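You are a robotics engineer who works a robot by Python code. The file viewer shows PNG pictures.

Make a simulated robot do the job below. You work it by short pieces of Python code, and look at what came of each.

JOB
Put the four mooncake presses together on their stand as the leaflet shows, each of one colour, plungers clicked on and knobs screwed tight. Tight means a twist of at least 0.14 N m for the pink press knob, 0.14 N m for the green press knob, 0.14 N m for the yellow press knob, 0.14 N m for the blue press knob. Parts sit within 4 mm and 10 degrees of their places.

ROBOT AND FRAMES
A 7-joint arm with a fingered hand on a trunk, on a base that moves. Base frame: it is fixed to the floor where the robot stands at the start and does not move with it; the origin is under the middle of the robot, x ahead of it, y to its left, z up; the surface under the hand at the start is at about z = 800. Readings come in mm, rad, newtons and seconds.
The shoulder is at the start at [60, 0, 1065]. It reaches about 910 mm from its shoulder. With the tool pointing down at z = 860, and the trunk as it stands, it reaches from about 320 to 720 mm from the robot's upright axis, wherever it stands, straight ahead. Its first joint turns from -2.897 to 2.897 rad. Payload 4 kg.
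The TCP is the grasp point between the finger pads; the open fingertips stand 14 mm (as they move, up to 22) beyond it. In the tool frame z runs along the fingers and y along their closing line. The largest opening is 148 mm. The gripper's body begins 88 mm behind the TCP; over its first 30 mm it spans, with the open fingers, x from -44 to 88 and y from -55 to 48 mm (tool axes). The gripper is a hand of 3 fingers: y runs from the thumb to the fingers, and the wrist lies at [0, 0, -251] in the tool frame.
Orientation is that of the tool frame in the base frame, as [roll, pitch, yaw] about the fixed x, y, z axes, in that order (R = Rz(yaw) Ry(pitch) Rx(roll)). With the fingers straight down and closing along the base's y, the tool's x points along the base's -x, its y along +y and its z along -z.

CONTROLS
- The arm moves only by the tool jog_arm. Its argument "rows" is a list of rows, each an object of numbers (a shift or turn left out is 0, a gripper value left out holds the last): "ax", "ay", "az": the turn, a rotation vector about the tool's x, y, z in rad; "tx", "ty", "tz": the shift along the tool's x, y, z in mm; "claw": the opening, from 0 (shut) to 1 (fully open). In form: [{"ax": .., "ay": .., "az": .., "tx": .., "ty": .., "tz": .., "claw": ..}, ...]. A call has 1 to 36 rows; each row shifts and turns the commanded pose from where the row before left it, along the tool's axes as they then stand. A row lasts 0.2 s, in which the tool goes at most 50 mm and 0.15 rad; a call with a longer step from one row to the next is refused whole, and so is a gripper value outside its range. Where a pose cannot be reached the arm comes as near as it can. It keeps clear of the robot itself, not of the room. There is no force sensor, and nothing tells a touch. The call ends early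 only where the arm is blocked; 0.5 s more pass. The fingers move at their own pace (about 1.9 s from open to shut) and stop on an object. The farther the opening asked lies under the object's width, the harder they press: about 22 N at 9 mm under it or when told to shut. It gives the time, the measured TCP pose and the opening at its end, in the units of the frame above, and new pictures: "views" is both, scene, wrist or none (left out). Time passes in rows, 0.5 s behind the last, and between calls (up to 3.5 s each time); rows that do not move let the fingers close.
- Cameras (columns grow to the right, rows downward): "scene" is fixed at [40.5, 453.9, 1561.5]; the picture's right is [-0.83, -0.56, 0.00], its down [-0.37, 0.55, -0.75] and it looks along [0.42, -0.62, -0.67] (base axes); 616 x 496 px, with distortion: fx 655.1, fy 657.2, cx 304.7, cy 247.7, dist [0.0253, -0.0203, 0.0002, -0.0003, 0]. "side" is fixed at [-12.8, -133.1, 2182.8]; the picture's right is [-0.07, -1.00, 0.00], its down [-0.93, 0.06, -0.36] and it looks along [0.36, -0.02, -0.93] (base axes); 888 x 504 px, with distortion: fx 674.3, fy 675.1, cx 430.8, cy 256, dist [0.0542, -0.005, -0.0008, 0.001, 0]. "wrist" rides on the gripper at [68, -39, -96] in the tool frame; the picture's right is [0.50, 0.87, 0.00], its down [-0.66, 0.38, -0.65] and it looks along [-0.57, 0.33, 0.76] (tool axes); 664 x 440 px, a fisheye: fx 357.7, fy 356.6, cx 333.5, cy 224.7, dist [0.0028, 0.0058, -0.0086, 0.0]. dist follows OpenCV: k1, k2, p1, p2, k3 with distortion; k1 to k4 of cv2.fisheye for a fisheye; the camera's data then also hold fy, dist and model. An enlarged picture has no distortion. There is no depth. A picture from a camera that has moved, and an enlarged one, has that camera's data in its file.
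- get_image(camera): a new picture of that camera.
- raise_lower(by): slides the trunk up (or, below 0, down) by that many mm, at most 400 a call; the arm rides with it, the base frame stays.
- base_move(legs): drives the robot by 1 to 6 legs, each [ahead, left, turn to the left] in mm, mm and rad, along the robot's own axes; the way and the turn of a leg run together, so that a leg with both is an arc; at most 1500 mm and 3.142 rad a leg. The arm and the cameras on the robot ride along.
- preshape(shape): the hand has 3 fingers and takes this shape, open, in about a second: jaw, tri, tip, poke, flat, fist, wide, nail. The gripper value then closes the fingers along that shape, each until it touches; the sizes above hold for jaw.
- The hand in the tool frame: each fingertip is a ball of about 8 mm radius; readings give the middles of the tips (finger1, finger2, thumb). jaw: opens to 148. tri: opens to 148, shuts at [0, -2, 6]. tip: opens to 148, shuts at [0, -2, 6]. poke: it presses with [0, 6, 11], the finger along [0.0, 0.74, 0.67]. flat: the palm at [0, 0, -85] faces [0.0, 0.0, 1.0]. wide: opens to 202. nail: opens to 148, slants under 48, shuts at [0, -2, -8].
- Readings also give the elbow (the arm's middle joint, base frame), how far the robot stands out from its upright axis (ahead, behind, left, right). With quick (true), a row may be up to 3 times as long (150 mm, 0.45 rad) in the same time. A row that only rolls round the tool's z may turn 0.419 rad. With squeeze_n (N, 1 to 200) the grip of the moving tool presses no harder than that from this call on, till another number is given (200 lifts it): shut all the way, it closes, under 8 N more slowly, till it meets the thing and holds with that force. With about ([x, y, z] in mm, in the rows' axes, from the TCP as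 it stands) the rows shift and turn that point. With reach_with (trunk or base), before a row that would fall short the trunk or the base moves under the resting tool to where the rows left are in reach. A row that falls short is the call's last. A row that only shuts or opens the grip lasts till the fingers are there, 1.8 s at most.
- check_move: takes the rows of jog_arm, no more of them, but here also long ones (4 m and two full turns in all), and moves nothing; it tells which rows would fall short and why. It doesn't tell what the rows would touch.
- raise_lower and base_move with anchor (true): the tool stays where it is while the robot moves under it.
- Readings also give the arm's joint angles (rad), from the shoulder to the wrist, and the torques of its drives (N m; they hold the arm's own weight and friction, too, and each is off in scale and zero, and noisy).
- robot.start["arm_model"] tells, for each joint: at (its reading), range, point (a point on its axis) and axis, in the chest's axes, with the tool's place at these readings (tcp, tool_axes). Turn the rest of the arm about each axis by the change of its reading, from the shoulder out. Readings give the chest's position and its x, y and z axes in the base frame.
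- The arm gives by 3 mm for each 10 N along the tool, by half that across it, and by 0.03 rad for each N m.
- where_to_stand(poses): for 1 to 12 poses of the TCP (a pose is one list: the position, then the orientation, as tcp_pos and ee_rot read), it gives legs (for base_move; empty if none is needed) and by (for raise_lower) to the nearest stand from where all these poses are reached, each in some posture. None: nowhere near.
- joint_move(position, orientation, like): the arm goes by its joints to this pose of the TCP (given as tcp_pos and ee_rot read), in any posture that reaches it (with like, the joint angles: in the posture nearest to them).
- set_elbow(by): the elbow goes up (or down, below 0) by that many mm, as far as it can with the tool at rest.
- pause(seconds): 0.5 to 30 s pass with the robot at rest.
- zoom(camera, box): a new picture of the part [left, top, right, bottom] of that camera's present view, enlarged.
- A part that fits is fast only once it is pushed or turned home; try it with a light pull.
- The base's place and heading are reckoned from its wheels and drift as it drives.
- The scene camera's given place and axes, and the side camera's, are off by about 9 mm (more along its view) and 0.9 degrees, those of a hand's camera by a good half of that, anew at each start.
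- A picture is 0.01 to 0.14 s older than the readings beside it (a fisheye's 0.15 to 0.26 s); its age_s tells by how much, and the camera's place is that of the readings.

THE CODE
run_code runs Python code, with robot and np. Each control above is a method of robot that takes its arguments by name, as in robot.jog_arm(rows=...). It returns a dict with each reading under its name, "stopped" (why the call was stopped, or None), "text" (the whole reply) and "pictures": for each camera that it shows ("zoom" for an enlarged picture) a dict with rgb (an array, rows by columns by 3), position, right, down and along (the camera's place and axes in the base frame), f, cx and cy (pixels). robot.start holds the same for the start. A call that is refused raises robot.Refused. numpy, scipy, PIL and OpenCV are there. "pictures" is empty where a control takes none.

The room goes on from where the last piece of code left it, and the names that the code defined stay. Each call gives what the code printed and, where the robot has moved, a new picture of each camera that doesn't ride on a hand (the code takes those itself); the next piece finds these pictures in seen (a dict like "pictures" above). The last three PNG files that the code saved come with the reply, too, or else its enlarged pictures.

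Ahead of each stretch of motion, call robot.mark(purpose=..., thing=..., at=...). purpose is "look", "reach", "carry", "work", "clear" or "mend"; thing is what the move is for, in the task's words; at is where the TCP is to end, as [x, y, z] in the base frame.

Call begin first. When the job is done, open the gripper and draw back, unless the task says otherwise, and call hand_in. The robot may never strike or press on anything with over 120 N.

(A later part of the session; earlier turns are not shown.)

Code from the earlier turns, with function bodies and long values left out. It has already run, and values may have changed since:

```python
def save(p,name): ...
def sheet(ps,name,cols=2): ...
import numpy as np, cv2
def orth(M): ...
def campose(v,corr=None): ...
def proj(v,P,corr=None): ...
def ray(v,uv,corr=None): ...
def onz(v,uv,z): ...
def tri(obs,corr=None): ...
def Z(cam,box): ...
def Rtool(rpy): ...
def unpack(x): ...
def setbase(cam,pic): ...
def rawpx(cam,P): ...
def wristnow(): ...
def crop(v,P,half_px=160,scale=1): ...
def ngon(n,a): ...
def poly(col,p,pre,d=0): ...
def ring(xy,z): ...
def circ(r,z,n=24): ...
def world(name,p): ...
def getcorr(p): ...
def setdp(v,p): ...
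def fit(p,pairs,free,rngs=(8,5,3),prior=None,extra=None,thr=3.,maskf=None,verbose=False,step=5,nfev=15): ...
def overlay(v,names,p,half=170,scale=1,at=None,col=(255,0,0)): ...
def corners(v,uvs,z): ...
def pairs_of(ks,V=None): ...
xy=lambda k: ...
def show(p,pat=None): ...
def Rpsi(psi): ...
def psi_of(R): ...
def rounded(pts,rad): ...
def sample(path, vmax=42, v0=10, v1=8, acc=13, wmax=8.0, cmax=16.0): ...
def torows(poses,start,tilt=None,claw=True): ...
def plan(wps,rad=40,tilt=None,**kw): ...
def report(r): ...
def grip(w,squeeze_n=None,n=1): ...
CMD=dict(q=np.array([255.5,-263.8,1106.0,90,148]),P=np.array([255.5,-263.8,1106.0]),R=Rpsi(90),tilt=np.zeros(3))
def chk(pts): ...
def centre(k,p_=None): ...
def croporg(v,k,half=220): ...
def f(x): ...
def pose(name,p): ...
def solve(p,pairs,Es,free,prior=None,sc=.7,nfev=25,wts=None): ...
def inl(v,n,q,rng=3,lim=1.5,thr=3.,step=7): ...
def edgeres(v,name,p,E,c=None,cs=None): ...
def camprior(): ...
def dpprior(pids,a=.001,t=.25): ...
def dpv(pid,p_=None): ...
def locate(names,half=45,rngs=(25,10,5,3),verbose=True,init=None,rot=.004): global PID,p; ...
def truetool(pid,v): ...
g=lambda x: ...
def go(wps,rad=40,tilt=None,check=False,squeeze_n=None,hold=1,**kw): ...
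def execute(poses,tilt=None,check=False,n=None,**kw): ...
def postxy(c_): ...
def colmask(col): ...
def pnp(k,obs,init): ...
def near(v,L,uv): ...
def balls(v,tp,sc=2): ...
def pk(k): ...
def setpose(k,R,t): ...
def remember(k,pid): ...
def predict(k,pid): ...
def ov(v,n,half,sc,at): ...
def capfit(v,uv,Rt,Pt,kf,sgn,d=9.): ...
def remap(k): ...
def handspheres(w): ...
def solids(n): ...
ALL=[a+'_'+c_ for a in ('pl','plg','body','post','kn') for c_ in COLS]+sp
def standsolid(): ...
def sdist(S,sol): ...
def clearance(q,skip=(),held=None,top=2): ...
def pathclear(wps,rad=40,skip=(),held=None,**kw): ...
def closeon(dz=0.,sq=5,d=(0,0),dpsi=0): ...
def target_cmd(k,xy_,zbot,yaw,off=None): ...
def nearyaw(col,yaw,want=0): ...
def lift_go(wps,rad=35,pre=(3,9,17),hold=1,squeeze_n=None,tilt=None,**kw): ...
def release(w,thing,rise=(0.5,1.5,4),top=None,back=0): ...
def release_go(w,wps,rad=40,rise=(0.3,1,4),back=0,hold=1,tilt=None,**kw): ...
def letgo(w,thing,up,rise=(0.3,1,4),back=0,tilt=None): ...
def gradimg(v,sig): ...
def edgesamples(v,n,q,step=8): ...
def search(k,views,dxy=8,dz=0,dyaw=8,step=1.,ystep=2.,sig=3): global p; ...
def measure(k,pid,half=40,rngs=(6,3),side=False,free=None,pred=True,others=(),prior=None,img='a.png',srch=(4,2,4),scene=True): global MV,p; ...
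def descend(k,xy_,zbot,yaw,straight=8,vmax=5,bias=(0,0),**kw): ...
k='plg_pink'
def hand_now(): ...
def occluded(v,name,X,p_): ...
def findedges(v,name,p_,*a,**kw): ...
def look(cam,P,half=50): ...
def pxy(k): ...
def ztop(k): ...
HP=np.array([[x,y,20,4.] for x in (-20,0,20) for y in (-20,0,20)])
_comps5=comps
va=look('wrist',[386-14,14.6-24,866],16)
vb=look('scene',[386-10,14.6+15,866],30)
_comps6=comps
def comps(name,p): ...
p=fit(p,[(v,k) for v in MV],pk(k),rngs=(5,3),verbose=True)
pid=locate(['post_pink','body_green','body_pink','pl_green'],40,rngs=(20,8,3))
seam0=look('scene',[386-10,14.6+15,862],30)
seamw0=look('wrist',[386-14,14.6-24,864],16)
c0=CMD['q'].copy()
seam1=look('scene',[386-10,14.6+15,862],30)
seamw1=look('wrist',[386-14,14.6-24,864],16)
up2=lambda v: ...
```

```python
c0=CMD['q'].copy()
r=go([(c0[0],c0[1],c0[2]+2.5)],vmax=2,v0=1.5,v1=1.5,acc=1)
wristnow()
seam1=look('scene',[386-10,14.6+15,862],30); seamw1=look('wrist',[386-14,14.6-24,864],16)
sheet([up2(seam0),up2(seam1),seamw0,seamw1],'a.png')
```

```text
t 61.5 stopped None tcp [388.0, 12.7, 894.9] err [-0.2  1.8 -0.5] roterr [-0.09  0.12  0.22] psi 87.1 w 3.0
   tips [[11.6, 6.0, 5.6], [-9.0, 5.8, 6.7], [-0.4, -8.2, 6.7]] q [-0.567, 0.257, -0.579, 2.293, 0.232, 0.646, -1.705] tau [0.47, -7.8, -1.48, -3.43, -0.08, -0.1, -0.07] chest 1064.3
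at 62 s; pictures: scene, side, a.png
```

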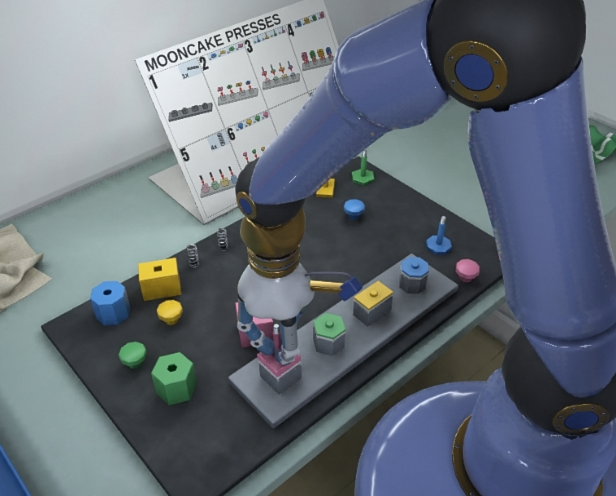

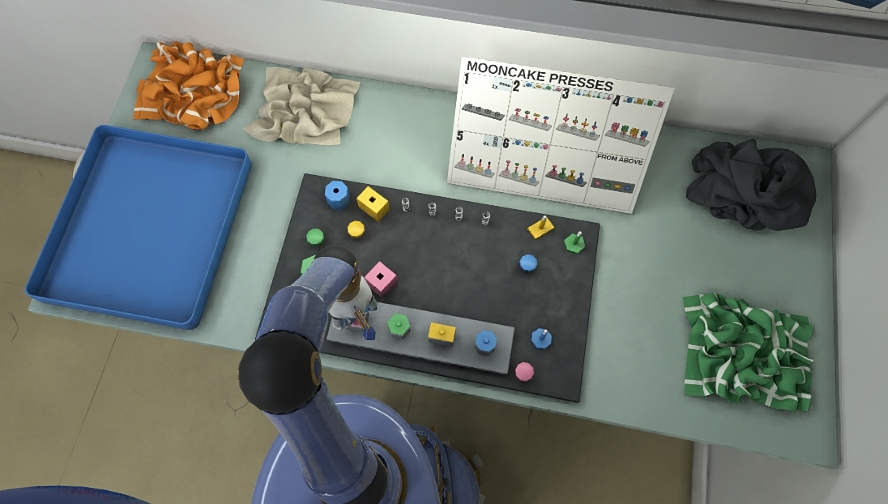

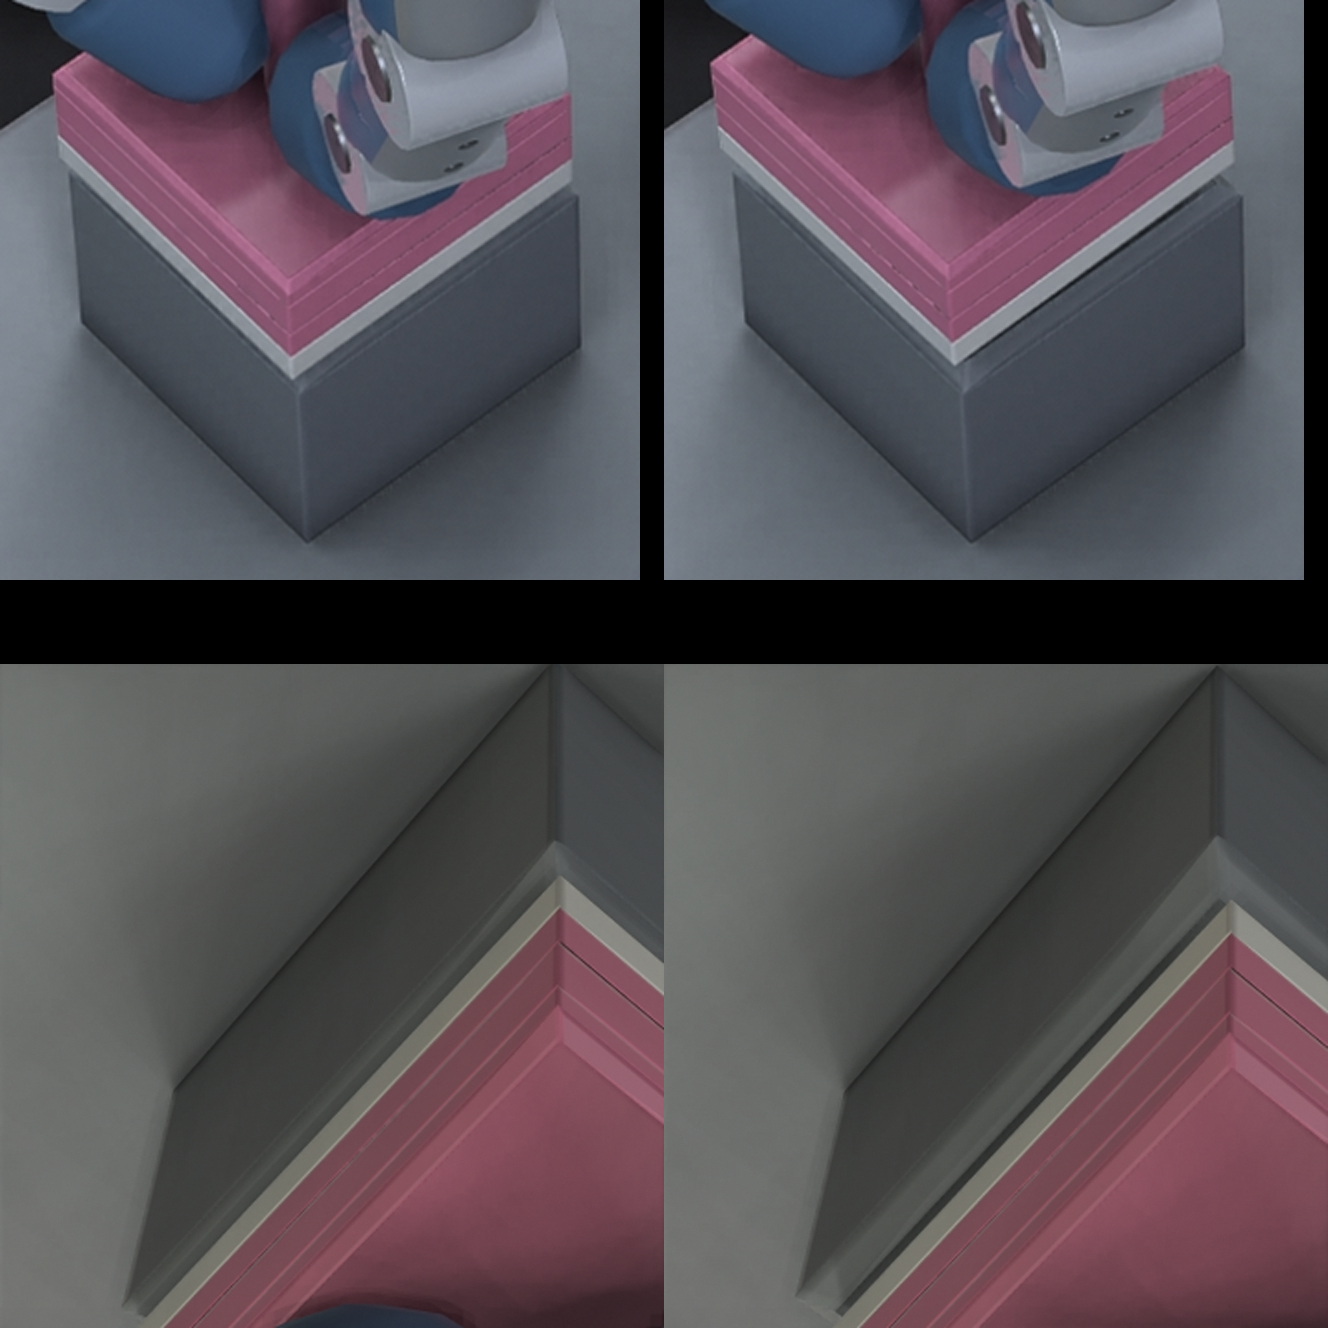

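```python
_comps7=comps
def comps(name,p):
    if name.startswith('plg') and p.get(name+'.seated'):
        col=name.split('_')[1]; q=poly(col,p,'g_'); q2=poly(col,p,'g_',-p['c_plg']); h=p['h_plg']; c=_comps5(name,p); b=-p['h_pl']
        return [(np.r_[ring(q,b),ring(q,h-p['c_plg']),ring(q2,h)],'f'),c[1],c[2],(np.r_[ring(q,b+p['h_white']),ring(q,h-p['c_plg']),ring(q2,h)],'f')]
    return _comps7(name,p)
p['h_white']=4.
ALL.remove('pl_pink')
_solids0=solids
def solids(n):
    s=_solids0(n)
    if n.startswith('plg') and p.get(n+'.seated'): s[0]=(s[0][0],s[0][1]-8.1,s[0][2])
    return s
p.update(zip(pk(k),[386.2,15.3,55,0,0,-14.6]))
pid=locate(['post_pink','body_green','body_pink','pl_green'],40,rngs=(20,8,3))
measure(k,pid,half=52,srch=(2,2,2),pred=False,rngs=(5,3)); remember(k,pid); print(postxy('pink'))
```

```text
[('post_pink', 'wrist', 202, 90, 1.05), ('body_green', 'wrist', 174, 171, 0.22), ('body_pink', 'wrist', 143, 65, 1.27), ('pl_green', 'wrist', 420, 393, 0.13)]
pid 29 true [388.64  12.49 894.15] true-read [ 0.64 -0.21 -0.75] true-cmd [ 0.4   1.6  -1.23] rot true-cmd [-0.14  0.04  0.22]
search 12.9 [0.8 0.1 1.5] 2.0
[('plg_pink', 'wrist', 200, 172, 0.4), ('plg_pink', 'scene', 191, 165, 0.23)]
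plg_pink [386.89, 15.06, 56.09, -0.6, 1.48, -14.2] bottom z 869.84
in hand [ 1.86  2.54 24.3 ]
[386.68912298  13.83623867]
at 62 s; pictures: a.png
```

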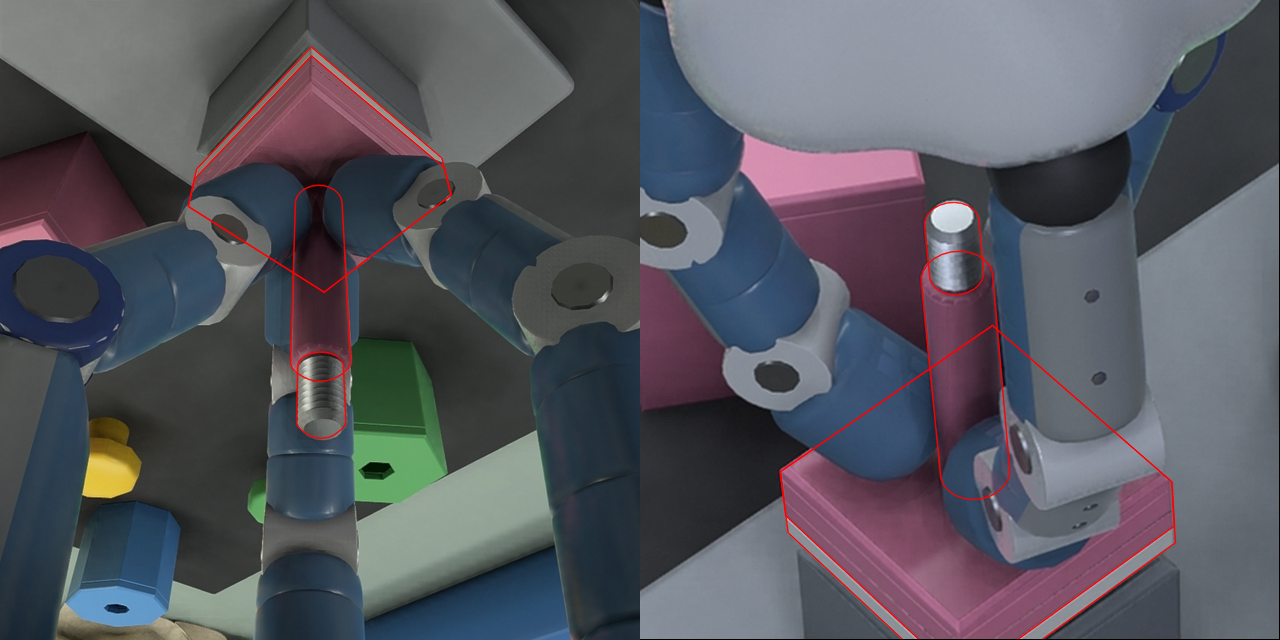

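```python
c0=CMD['q'].copy()
r=go([(c0[0]-.3,c0[1]-1.2,c0[2]-1),(c0[0]-.3,c0[1]-1.2,c0[2]-5.2)],rad=.5,vmax=2.5,v0=1.6,v1=1.5,acc=1)
pid=locate(['post_pink','body_green','body_pink','pl_green'],40,rngs=(14,6,3))
measure(k,pid,half=52,srch=(2,2,2),rngs=(5,3)); print(postxy('pink'))
```

```text
t 63.0 stopped None tcp [387.4, 9.8, 891.0] err [-0.5  0.1  0.8] roterr [-0.09  0.12  0.22] psi 87.1 w 3.1
   tips [[10.5, 6.3, 5.3], [-9.0, 5.8, 5.8], [0.6, -9.1, 6.0]] q [-0.555, 0.267, -0.572, 2.299, 0.246, 0.632, -1.721] tau [0.86, -6.73, -1.37, -3.15, -0.01, -0.22, -0.08] chest 1064.3
[('post_pink', 'wrist', 276, 254, 0.56), ('body_green', 'wrist', 176, 176, 0.31), ('body_pink', 'wrist', 113, 54, 1.68), ('pl_green', 'wrist', 402, 370, 0.25)]
pid 30 true [388.21  11.71 890.12] true-read [ 0.81  1.91 -0.88] true-cmd [ 0.27  2.02 -0.06] rot true-cmd [-0.14  0.09  0.19]
search 13.5 [ 0.1 -0.6  0.1] 0.0
[('plg_pink', 'wrist', 194, 177, 0.33), ('plg_pink', 'scene', 185, 168, 0.2)]
plg_pink [386.55, 14.1, 52.79, -0.05, 0.31, -14.03] bottom z 866.54
[386.68912298  13.83623867]
at 63 s; pictures: scene, side, a.png
```

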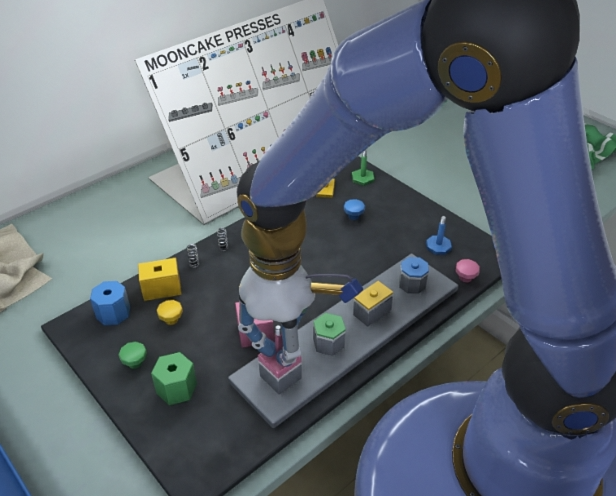

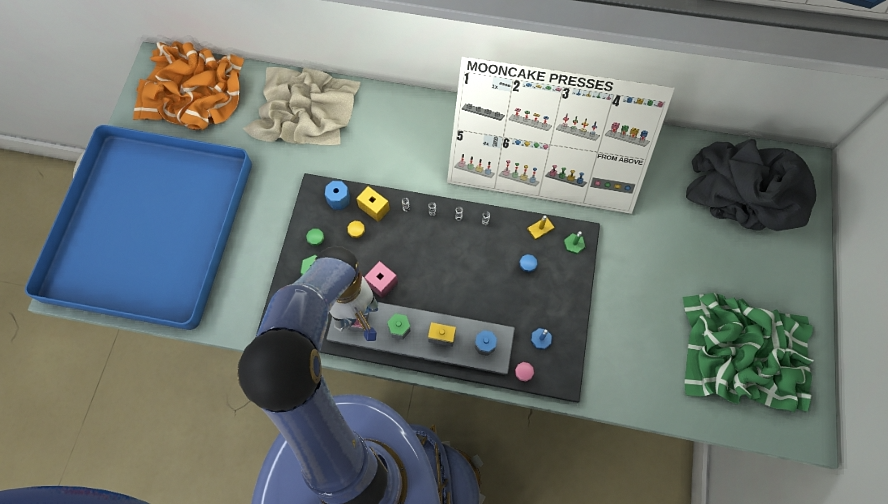

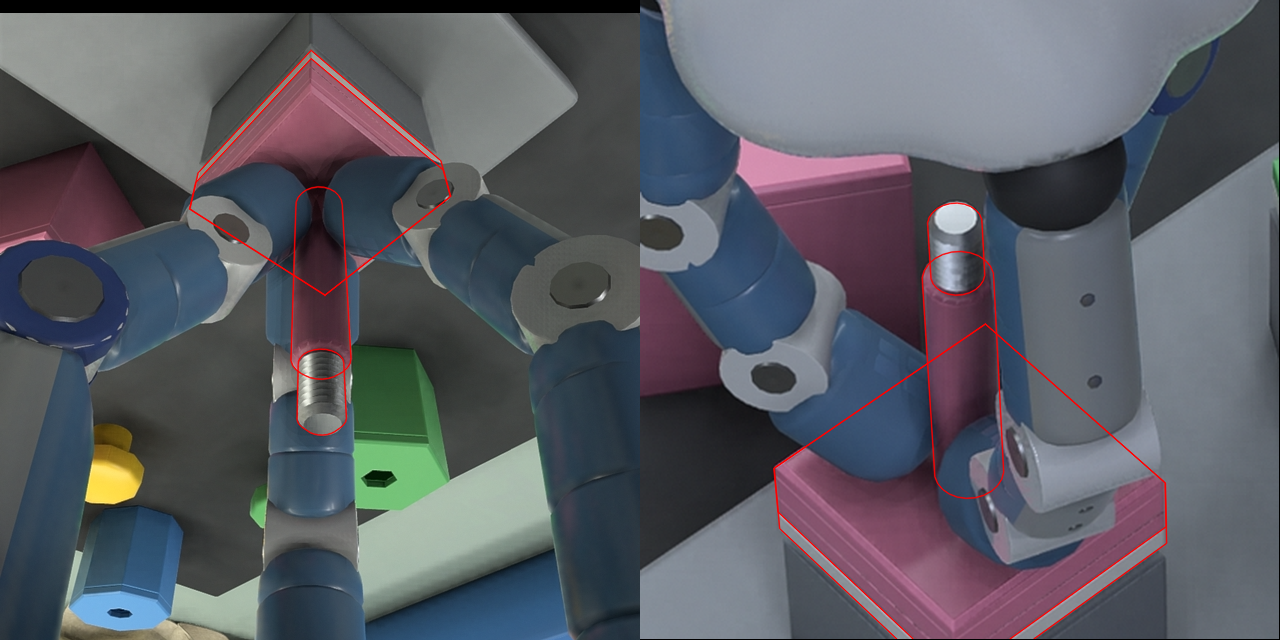

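```python
r=letgo(30,'pink plunger',945,rise=(1,2.5,6))
k='plg_green'; aim=pxy(k); OFF=np.array([1.3,1.5,-0.8]); t_=aim-OFF[:2]; c0=CMD['q']
wp=[(c0[0],c0[1],966),(*t_,930,85,30),(*t_,839.4)]
print(pathclear(wp,[15,45]))
robot.mark(purpose='reach',thing='green plunger',at=[*t_,839.4])
r=go(wp,[15,45],v0=20,v1=3,acc=10,vmax=46)
pid=locate(['plg_green','plg_yellow','kn_blue'],48,rngs=(20,8,3))
print(aim)
k2='plg_pink'; v=look('scene',centre(k2),55); v2=look('side',centre(k2),55)
p=fit(p,[(v,k2),(v2,k2)],pk(k2),rngs=(6,3),verbose=True); show(p,[k2])
P=CMD['P']; sheet([look('scene',P+[0,0,5],50),look('wrist',P+[0,0,0],50),overlay(v,k2,p,200,1.5),overlay(v2,k2,p,200,1.5)],'a.png')
```

```text
t 65.3 stopped None tcp [387.6, 10.5, 944.1] err [-0.3  0.8 -0.9] roterr [-0.09  0.12  0.22] psi 87.1 w 28.8
   tips [[19.5, 12.6, 6.2], [-20.2, 12.3, 5.9], [-0.1, -22.9, 5.8]] q [-0.611, 0.126, -0.609, 2.243, 0.099, 0.799, -1.585] tau [0.51, -6.99, -0.81, -4.38, -0.1, -0.08, -0.05] chest 1064.3
[(4.6, 'plg_green', [535.0, -464.0, 839.0]), (9.1, 'plg_pink', [389.0, 11.0, 944.0]), (24.2, 'plg_yellow', [535.0, -464.0, 839.0]), (56.6, 'kn_blue', [535.0, -464.0, 839.0])]
t 69.4 stopped None tcp [533.1, -466.5, 838.7] err [-0.7 -0.6 -0.7] roterr [ 0.26 -0.02  0.1 ] psi 85.1 w 29.0
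   tips [[19.5, 12.6, 6.2], [-20.2, 12.3, 5.9], [-0.1, -22.9, 5.8]] q [0.717, 1.429, -0.536, 0.244, 0.534, 1.504, -2.33] tau [0.7, -18.45, -1.42, -4.61, -0.02, -0.16, -0.04] chest 1064.3
[('plg_green', 'wrist', 216, 160, 0.59), ('plg_yellow', 'wrist', 392, 260, 0.52), ('kn_blue', 'wrist', 98, 65, 0.38)]
pid 31 true [ 535.64 -464.02  839.14] true-read [2.54 2.48 0.44] true-cmd [ 1.83  1.88 -0.26] rot true-cmd [0.05 0.14 0.3 ]
[ 535.11126024 -464.39221143]
[('plg_pink', 'scene', 323, 273, 0.38), ('plg_pink', 'side', 212, 169, 0.2)]
{'plg_pink.x': 386.75, 'plg_pink.y': 14.02, 'plg_pink.yaw': -13.92, 'plg_pink.dz': 52.67, 'plg_pink.rx': 0.0, 'plg_pink.ry': -0.14, 'plg_pink.seated': 1.0}
at 69 s; pictures: scene, side, a.png
```

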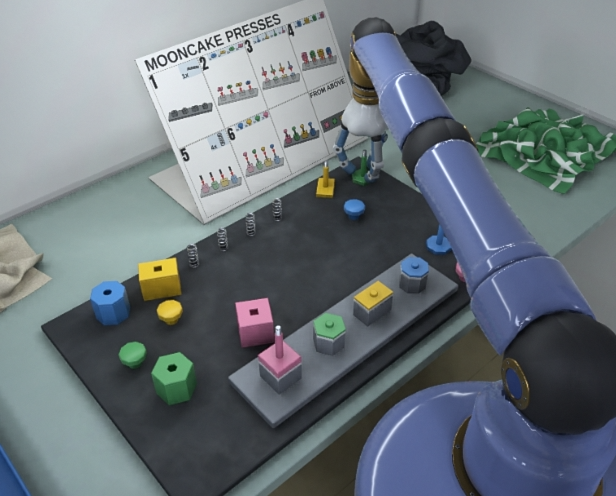

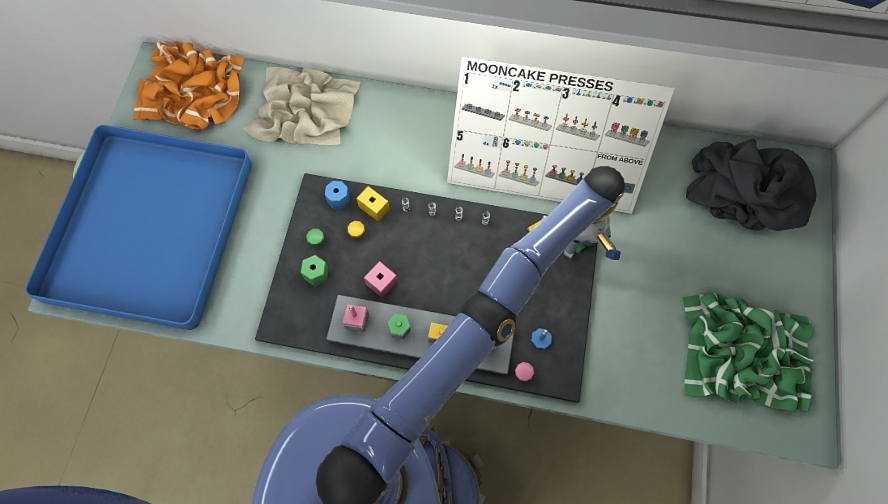

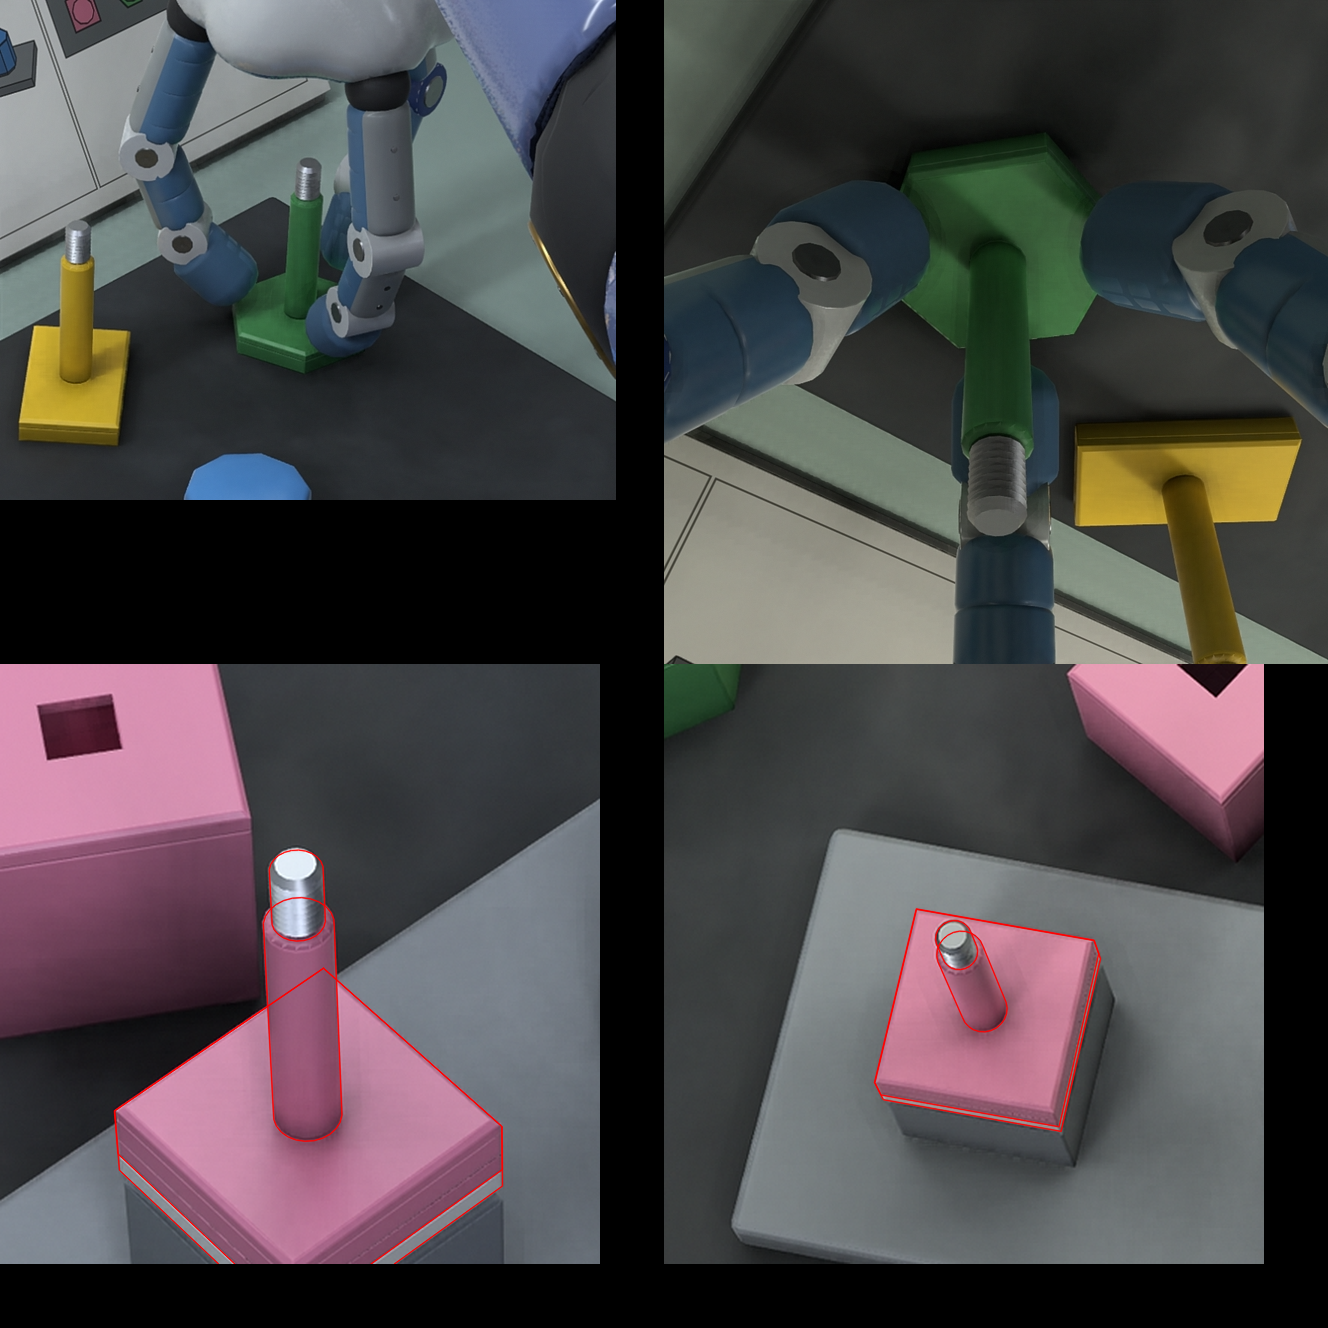

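```python
r=closeon(-.3,10,d=(-.4,-.3))
pid=locate(['plg_yellow','kn_blue'],48,rngs=(14,6,3))
p[k+'.dz']=0
measure(k,pid,pred=False,half=48,srch=(3,1,6)); remember(k,pid)
OFF=np.array([0.8,1.6,0.])
T=target_cmd(k,pxy('pl_green'),875,nearyaw('green',p[k+'.yaw'])); print(T)
c0=CMD['q']; wp=[(c0[0]-8,c0[1]+7,922),(T[0],T[1],922,T[3]),tuple(T)]
print(pathclear(wp,[35,22],skip=[k],held=HP)); print(go(wp,[35,22],check=True))
```

```text
t 70.9 stopped None tcp [533.2, -466.4, 838.5] err [-0.2 -0.2 -0.6] roterr [ 0.26 -0.02  0.1 ] psi 85.1 w 4.4
   tips [[9.3, 4.9, 7.1], [-10.0, 6.7, 7.2], [-0.4, -11.5, 6.6]] q [0.724, 1.442, -0.534, 0.213, 0.534, 1.517, -2.321] tau [0.72, -18.28, -1.63, -4.39, -0.06, -0.14, -0.08] chest 1064.3
[('plg_yellow', 'wrist', 308, 264, 0.51), ('kn_blue', 'wrist', 115, 96, 0.28)]
pid 32 true [ 535.73 -465.12  839.68] true-read [2.53 1.28 1.18] true-cmd [2.32 1.07 0.58] rot true-cmd [-0.25  0.45  0.64]
search 8.5 [ 0.5 -0.2  0.4] 0.0
[('plg_green', 'wrist', 132, 96, 0.4), ('plg_green', 'scene', 111, 82, 0.51)]
plg_green [535.66, -464.46, -0.26, 0.25, -0.56, 37.12] bottom z 813.49
in hand [-0.07  0.78 26.18]
[362.90428864 -76.59452672 901.1808269   94.0117004 ]
[(6.5, 'pl_green', [364.0, -75.0, 901.0]), (15.9, 'post_green', [364.0, -75.0, 901.0]), (24.4, 'plg_yellow', [534.0, -465.0, 839.0]), (32.0, 'pl_yellow', [382.0, -118.0, 922.0])]
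every row is in reach
fingertips at the last pose, as now bent (base frame): [[354.0, -71.0, 893.0], [372.0, -69.0, 893.0], [364.0, -87.0, 894.0]]
at 71 s; pictures: scene, side, a.png
```

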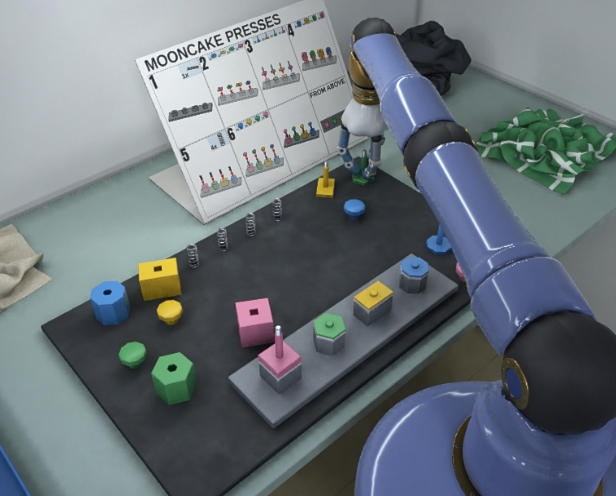

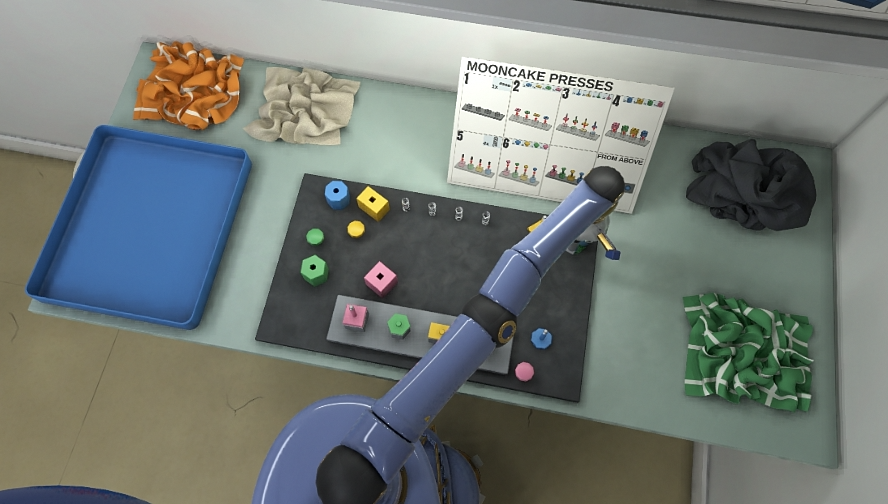

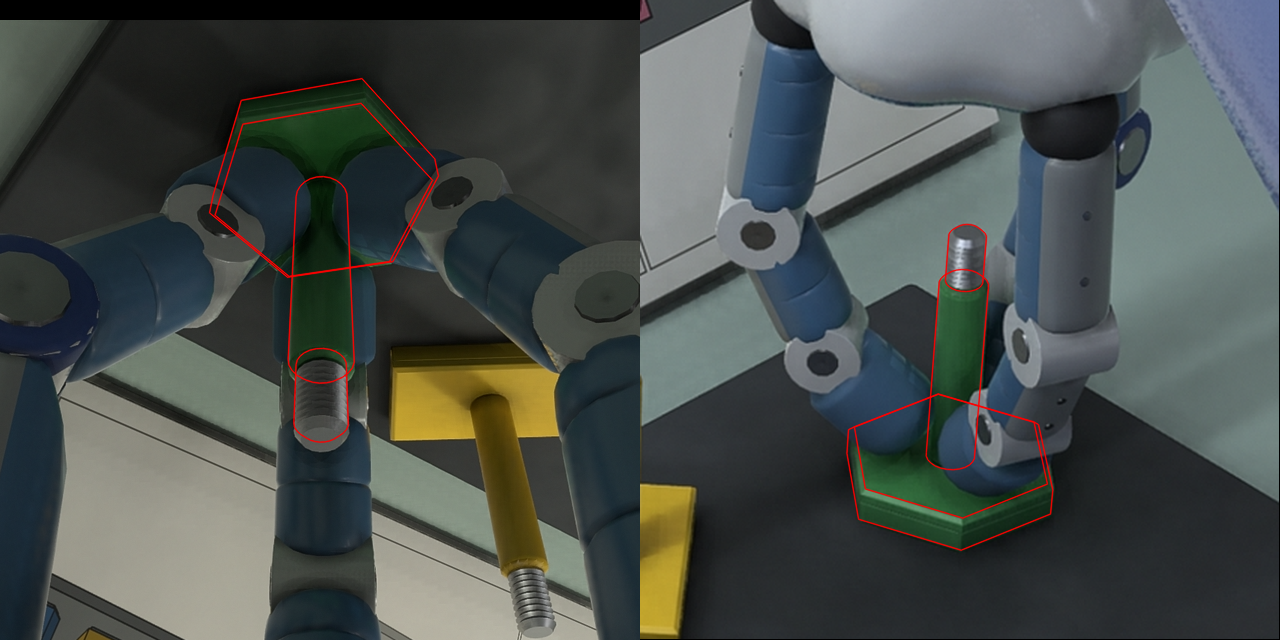

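```python
robot.mark(purpose='carry',thing='green plunger',at=[T[0],T[1],T[2]-10])
r=lift_go(wp,[35,22],v1=4,hold=2)
pid=locate(['post_green','post_yellow','pl_yellow','body_pink','plg_pink','post_pink'],42,rngs=(20,8,3))
measure(k,pid,half=48,srch=(4,3,6)); remember(k,pid); print(pxy('pl_green'))
```

```text
t 75.2 stopped None tcp [363.6, -76.6, 900.9] err [ 0.7 -0.  -0.3] roterr [ 0.27 -0.1   0.09] psi 94.1 w 3.2
   tips [[9.0, 4.8, 6.6], [-10.0, 6.7, 7.2], [0.2, -9.9, 6.1]] q [-0.319, 0.201, -0.609, 2.344, 0.199, 0.641, -2.082] tau [0.97, -7.01, -1.34, -3.74, 0.01, -0.09, -0.12] chest 1064.9
[('post_green', 'wrist', 185, 140, 0.59), ('post_yellow', 'wrist', 141, 82, 0.35), ('pl_yellow', 'wrist', 526, 501, 0.14), ('body_pink', 'wrist', 160, 159, 0.07), ('plg_pink', 'wrist', 151, 113, 0.2), ('post_pink', 'wrist', 31, 16, 0.76)]
pid 33 true [364.24 -75.11 899.91] true-read [ 0.64  1.49 -0.99] true-cmd [ 1.33  1.48 -1.27] rot true-cmd [ 0.04 -0.03  0.02]
search 9.0 [3.  0.2 1.9] 2.0
[('plg_green', 'wrist', 118, 91, 0.45), ('plg_green', 'scene', 96, 64, 0.63)]
plg_green [366.43, -73.03, 61.89, 1.71, -0.12, 48.91] bottom z 875.64
in hand [-2.32  1.9  24.27]
[363.71818869 -74.21324494]
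at 75 s; pictures: scene, side, a.png
```

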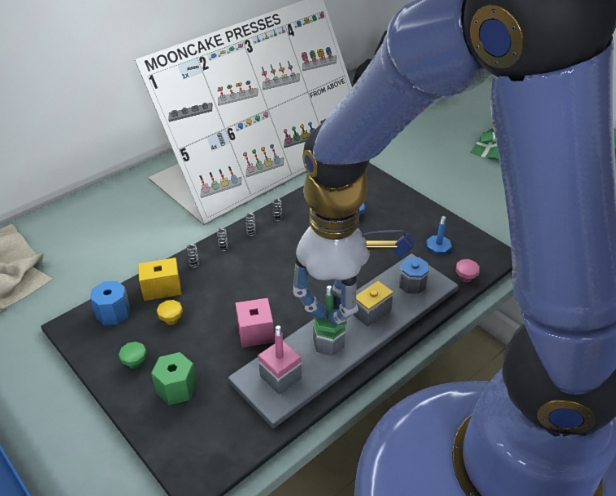

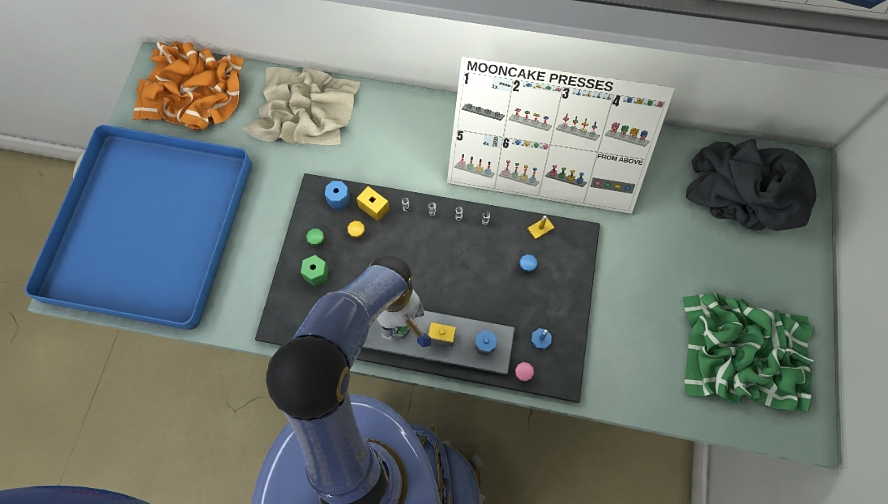

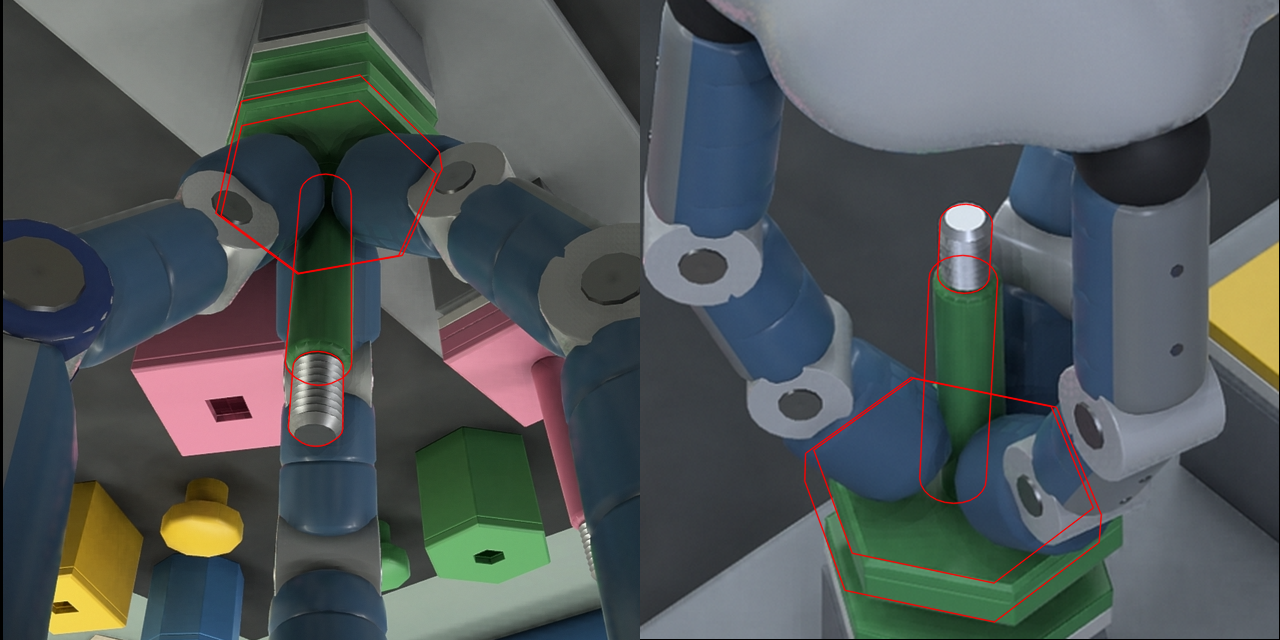

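```python
def multifit(k,views,pivot=17.,tilts=(-4,0,4),dxy=2,dz=2,dyaw=4,keep=4,img='a.png',free=None):
    global p
    p0=dict(p); R0,t0=pose(k,p0); G=t0+R0@[0,0,pivot]; cands=[]; c=getcorr(p)
    g=np.arange(-dxy,dxy+.01,.7); gz=np.arange(-dz,dz+.01,1.) if dz else [0.]; D=np.array([[a,b,z] for a in g for b in g for z in gz])
    for rx in tilts:
      for ry in tilts:
        for dy in (np.arange(-dyaw,dyaw+.01,2.) if dyaw else [0.]):
            q=dict(p0); q[k+'.rx']=rx; q[k+'.ry']=ry; q[k+'.yaw']+=dy; R,_=pose(k,q); t=G-R@[0,0,pivot]; q[k+'.x'],q[k+'.y'],q[k+'.dz']=t[0],t[1],t[2]-p['zmat']
            S=np.zeros(len(D))
            for v in views:
                X,N=edgesamples(v,k,q,6)
                if 'hand' in v: m=~occluded(v,k,X,q); X,N=X[m],N[m]
                U=np.round(proj(v,X[None]+D[:,None],c)).astype(int); gx,gy=gradimg(v,2.5); H,W=gx.shape[:2]
                a=np.clip(U[...,0],0,W-1); b=np.clip(U[...,1],0,H-1)
                gn=np.linalg.norm(gx[b,a]*N[None,:,0,None]+gy[b,a]*N[None,:,1,None],axis=-1); gt=np.linalg.norm(gx[b,a]*N[None,:,1,None]-gy[b,a]*N[None,:,0,None],axis=-1)
                S+=np.clip(gn-gt,0,10).mean(1)
            i=S.argmax()
            for s_,x in zip(('.x','.y','.dz'),D[i]): q[k+s_]+=x
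            cands.append((S[i],q))
    cands.sort(key=lambda x:-x[0]); out=[]
    for sc,q in cands[:keep]:
        q=fit(q,[(v,k) for v in views],free or pk(k),rngs=(7,4,2.5),thr=2); n=sum(i[3] for i in q['_info']); out.append((n,q))
        print(' cand',round(sc,1),n,[i[2:] for i in q['_info']],[round(float(q[x]),2) for x in pk(k)])
    p=max(out,key=lambda x:x[0])[1]
    print(k,[round(float(p[x]),2) for x in pk(k)],'bottom z',round(p['zmat']+p[k+'.dz'],2))
    if img: sheet([overlay(v,[k],p,320) if v['cam']=='wrist' else overlay(v,[k],p,213,1.5) for v in views],img,len(views))
p.update(zip(pk(k),[364,-74.3,61.5,0,0,45.5]))
multifit(k,MV,tilts=(-6,-3,0,3,6),keep=6); remember(k,pid)
```

```text
cand 13.1 236 [(162, 113, 0.37), (139, 123, 0.52)] [362.73, -74.28, 61.89, 0.51, 3.42, 47.25]
 cand 12.9 238 [(163, 115, 0.37), (139, 123, 0.52)] [362.73, -74.28, 61.89, 0.51, 3.42, 47.25]
 cand 12.6 236 [(162, 112, 0.35), (139, 124, 0.53)] [362.73, -74.28, 61.89, 0.51, 3.41, 47.23]
 cand 12.4 237 [(162, 113, 0.37), (139, 124, 0.52)] [362.73, -74.28, 61.89, 0.51, 3.42, 47.25]
 cand 11.5 238 [(163, 115, 0.37), (139, 123, 0.52)] [362.73, -74.28, 61.89, 0.51, 3.42, 47.25]
 cand 10.9 209 [(109, 83, 0.45), (139, 126, 0.4)] [363.02, -74.89, 60.21, 1.91, 4.28, 46.98]
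plg_green [362.73, -74.28, 61.89, 0.51, 3.42, 47.25] bottom z 875.64
in hand [ 1.46  0.92 24.27]
at 75 s; pictures: a.png
```

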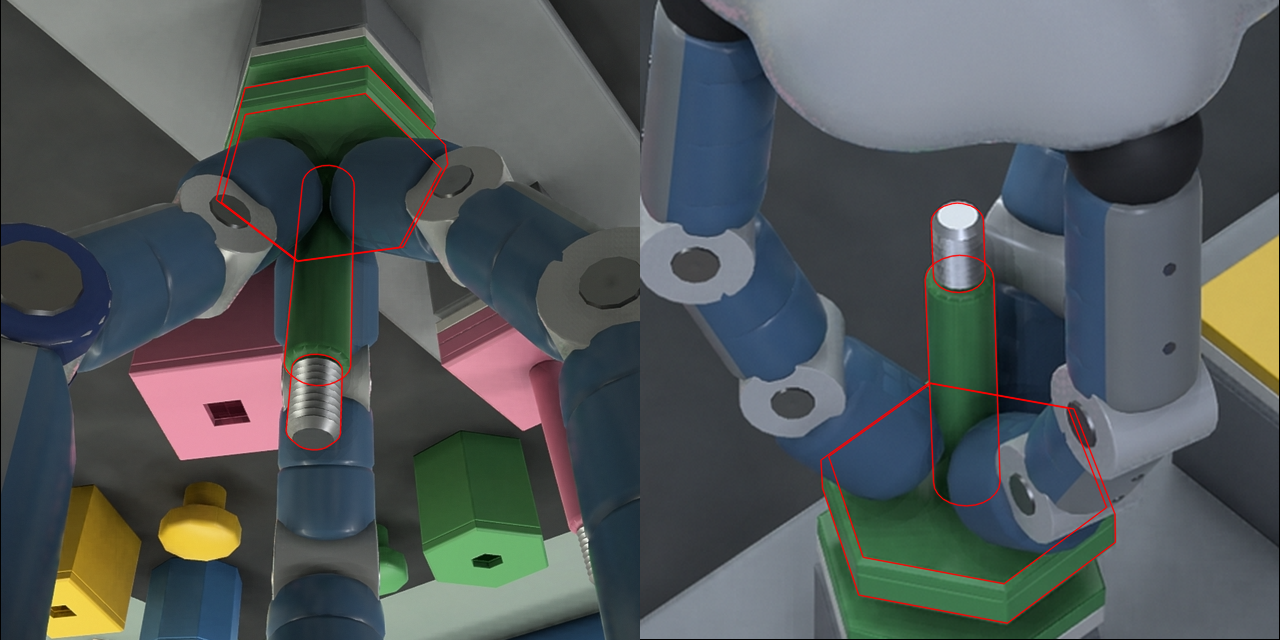

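```python
r=descend(k,pxy('pl_green'),864.0,45.5,straight=7.5,vmax=3,bias=(-.1,0),v1=1.5)
pid=locate(['post_green','post_yellow','pl_yellow','body_pink','plg_pink'],42,rngs=(14,6,3))
def seamview(col,name='b.png',prev=None):
    c=pose('post_'+col,p)[1]+[0,0,36]; cam=CMD['R']@np.array([.866,-.5,0])
    a=look('scene',c+[-10,15,0],30); b=look('wrist',c+cam*23,18); ims=[up2(a),b['rgb']]
    sheet((prev or [])+ims,name); return ims
sv=seamview('green')
p[k+'.seated']=1; ALL.remove('pl_green'); p.update(zip(pk(k),[*pxy('pl_green'),52.7,0,0,45.5]))
measure(k,pid,half=52,srch=(1.5,1.5,2),pred=False,rngs=(5,3)); remember(k,pid); print(postxy('green'))
```

```text
shift [0.86 0.02] -11.64 -1.75
t 76.8 stopped None tcp [363.9, -75.1, 891.5] err [0.1 1.5 2. ] roterr [ 0.21 -0.22  0.01] psi 92.27 w 3.2
   tips [[9.0, 4.8, 6.6], [-10.3, 5.9, 5.3], [0.2, -9.9, 6.1]] q [-0.307, 0.23, -0.599, 2.351, 0.234, 0.609, -2.082] tau [0.54, -5.87, -0.98, -2.41, -0.04, -0.23, -0.07] chest 1064.9
[('post_green', 'wrist', 167, 138, 0.41), ('post_yellow', 'wrist', 157, 105, 0.38), ('pl_yellow', 'wrist', 488, 460, 0.15), ('body_pink', 'wrist', 161, 159, 0.08), ('plg_pink', 'wrist', 95, 74, 0.22)]
pid 34 true [364.62 -74.73 890.26] true-read [ 0.72  0.37 -1.24] true-cmd [0.85 1.84 0.72] rot true-cmd [ 0.05 -0.17 -0.01]
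search 13.9 [ 0.6 -0.1  0.6] 0.0
[('plg_green', 'wrist', 167, 99, 0.64), ('plg_green', 'scene', 163, 150, 0.19)]
plg_green [364.27, -73.96, 52.79, 0.03, 0.25, 45.35] bottom z 866.54
in hand [ 0.39  0.76 23.72]
[364.08319417 -73.51082605]
at 77 s; pictures: scene, side, b.png, a.png
```

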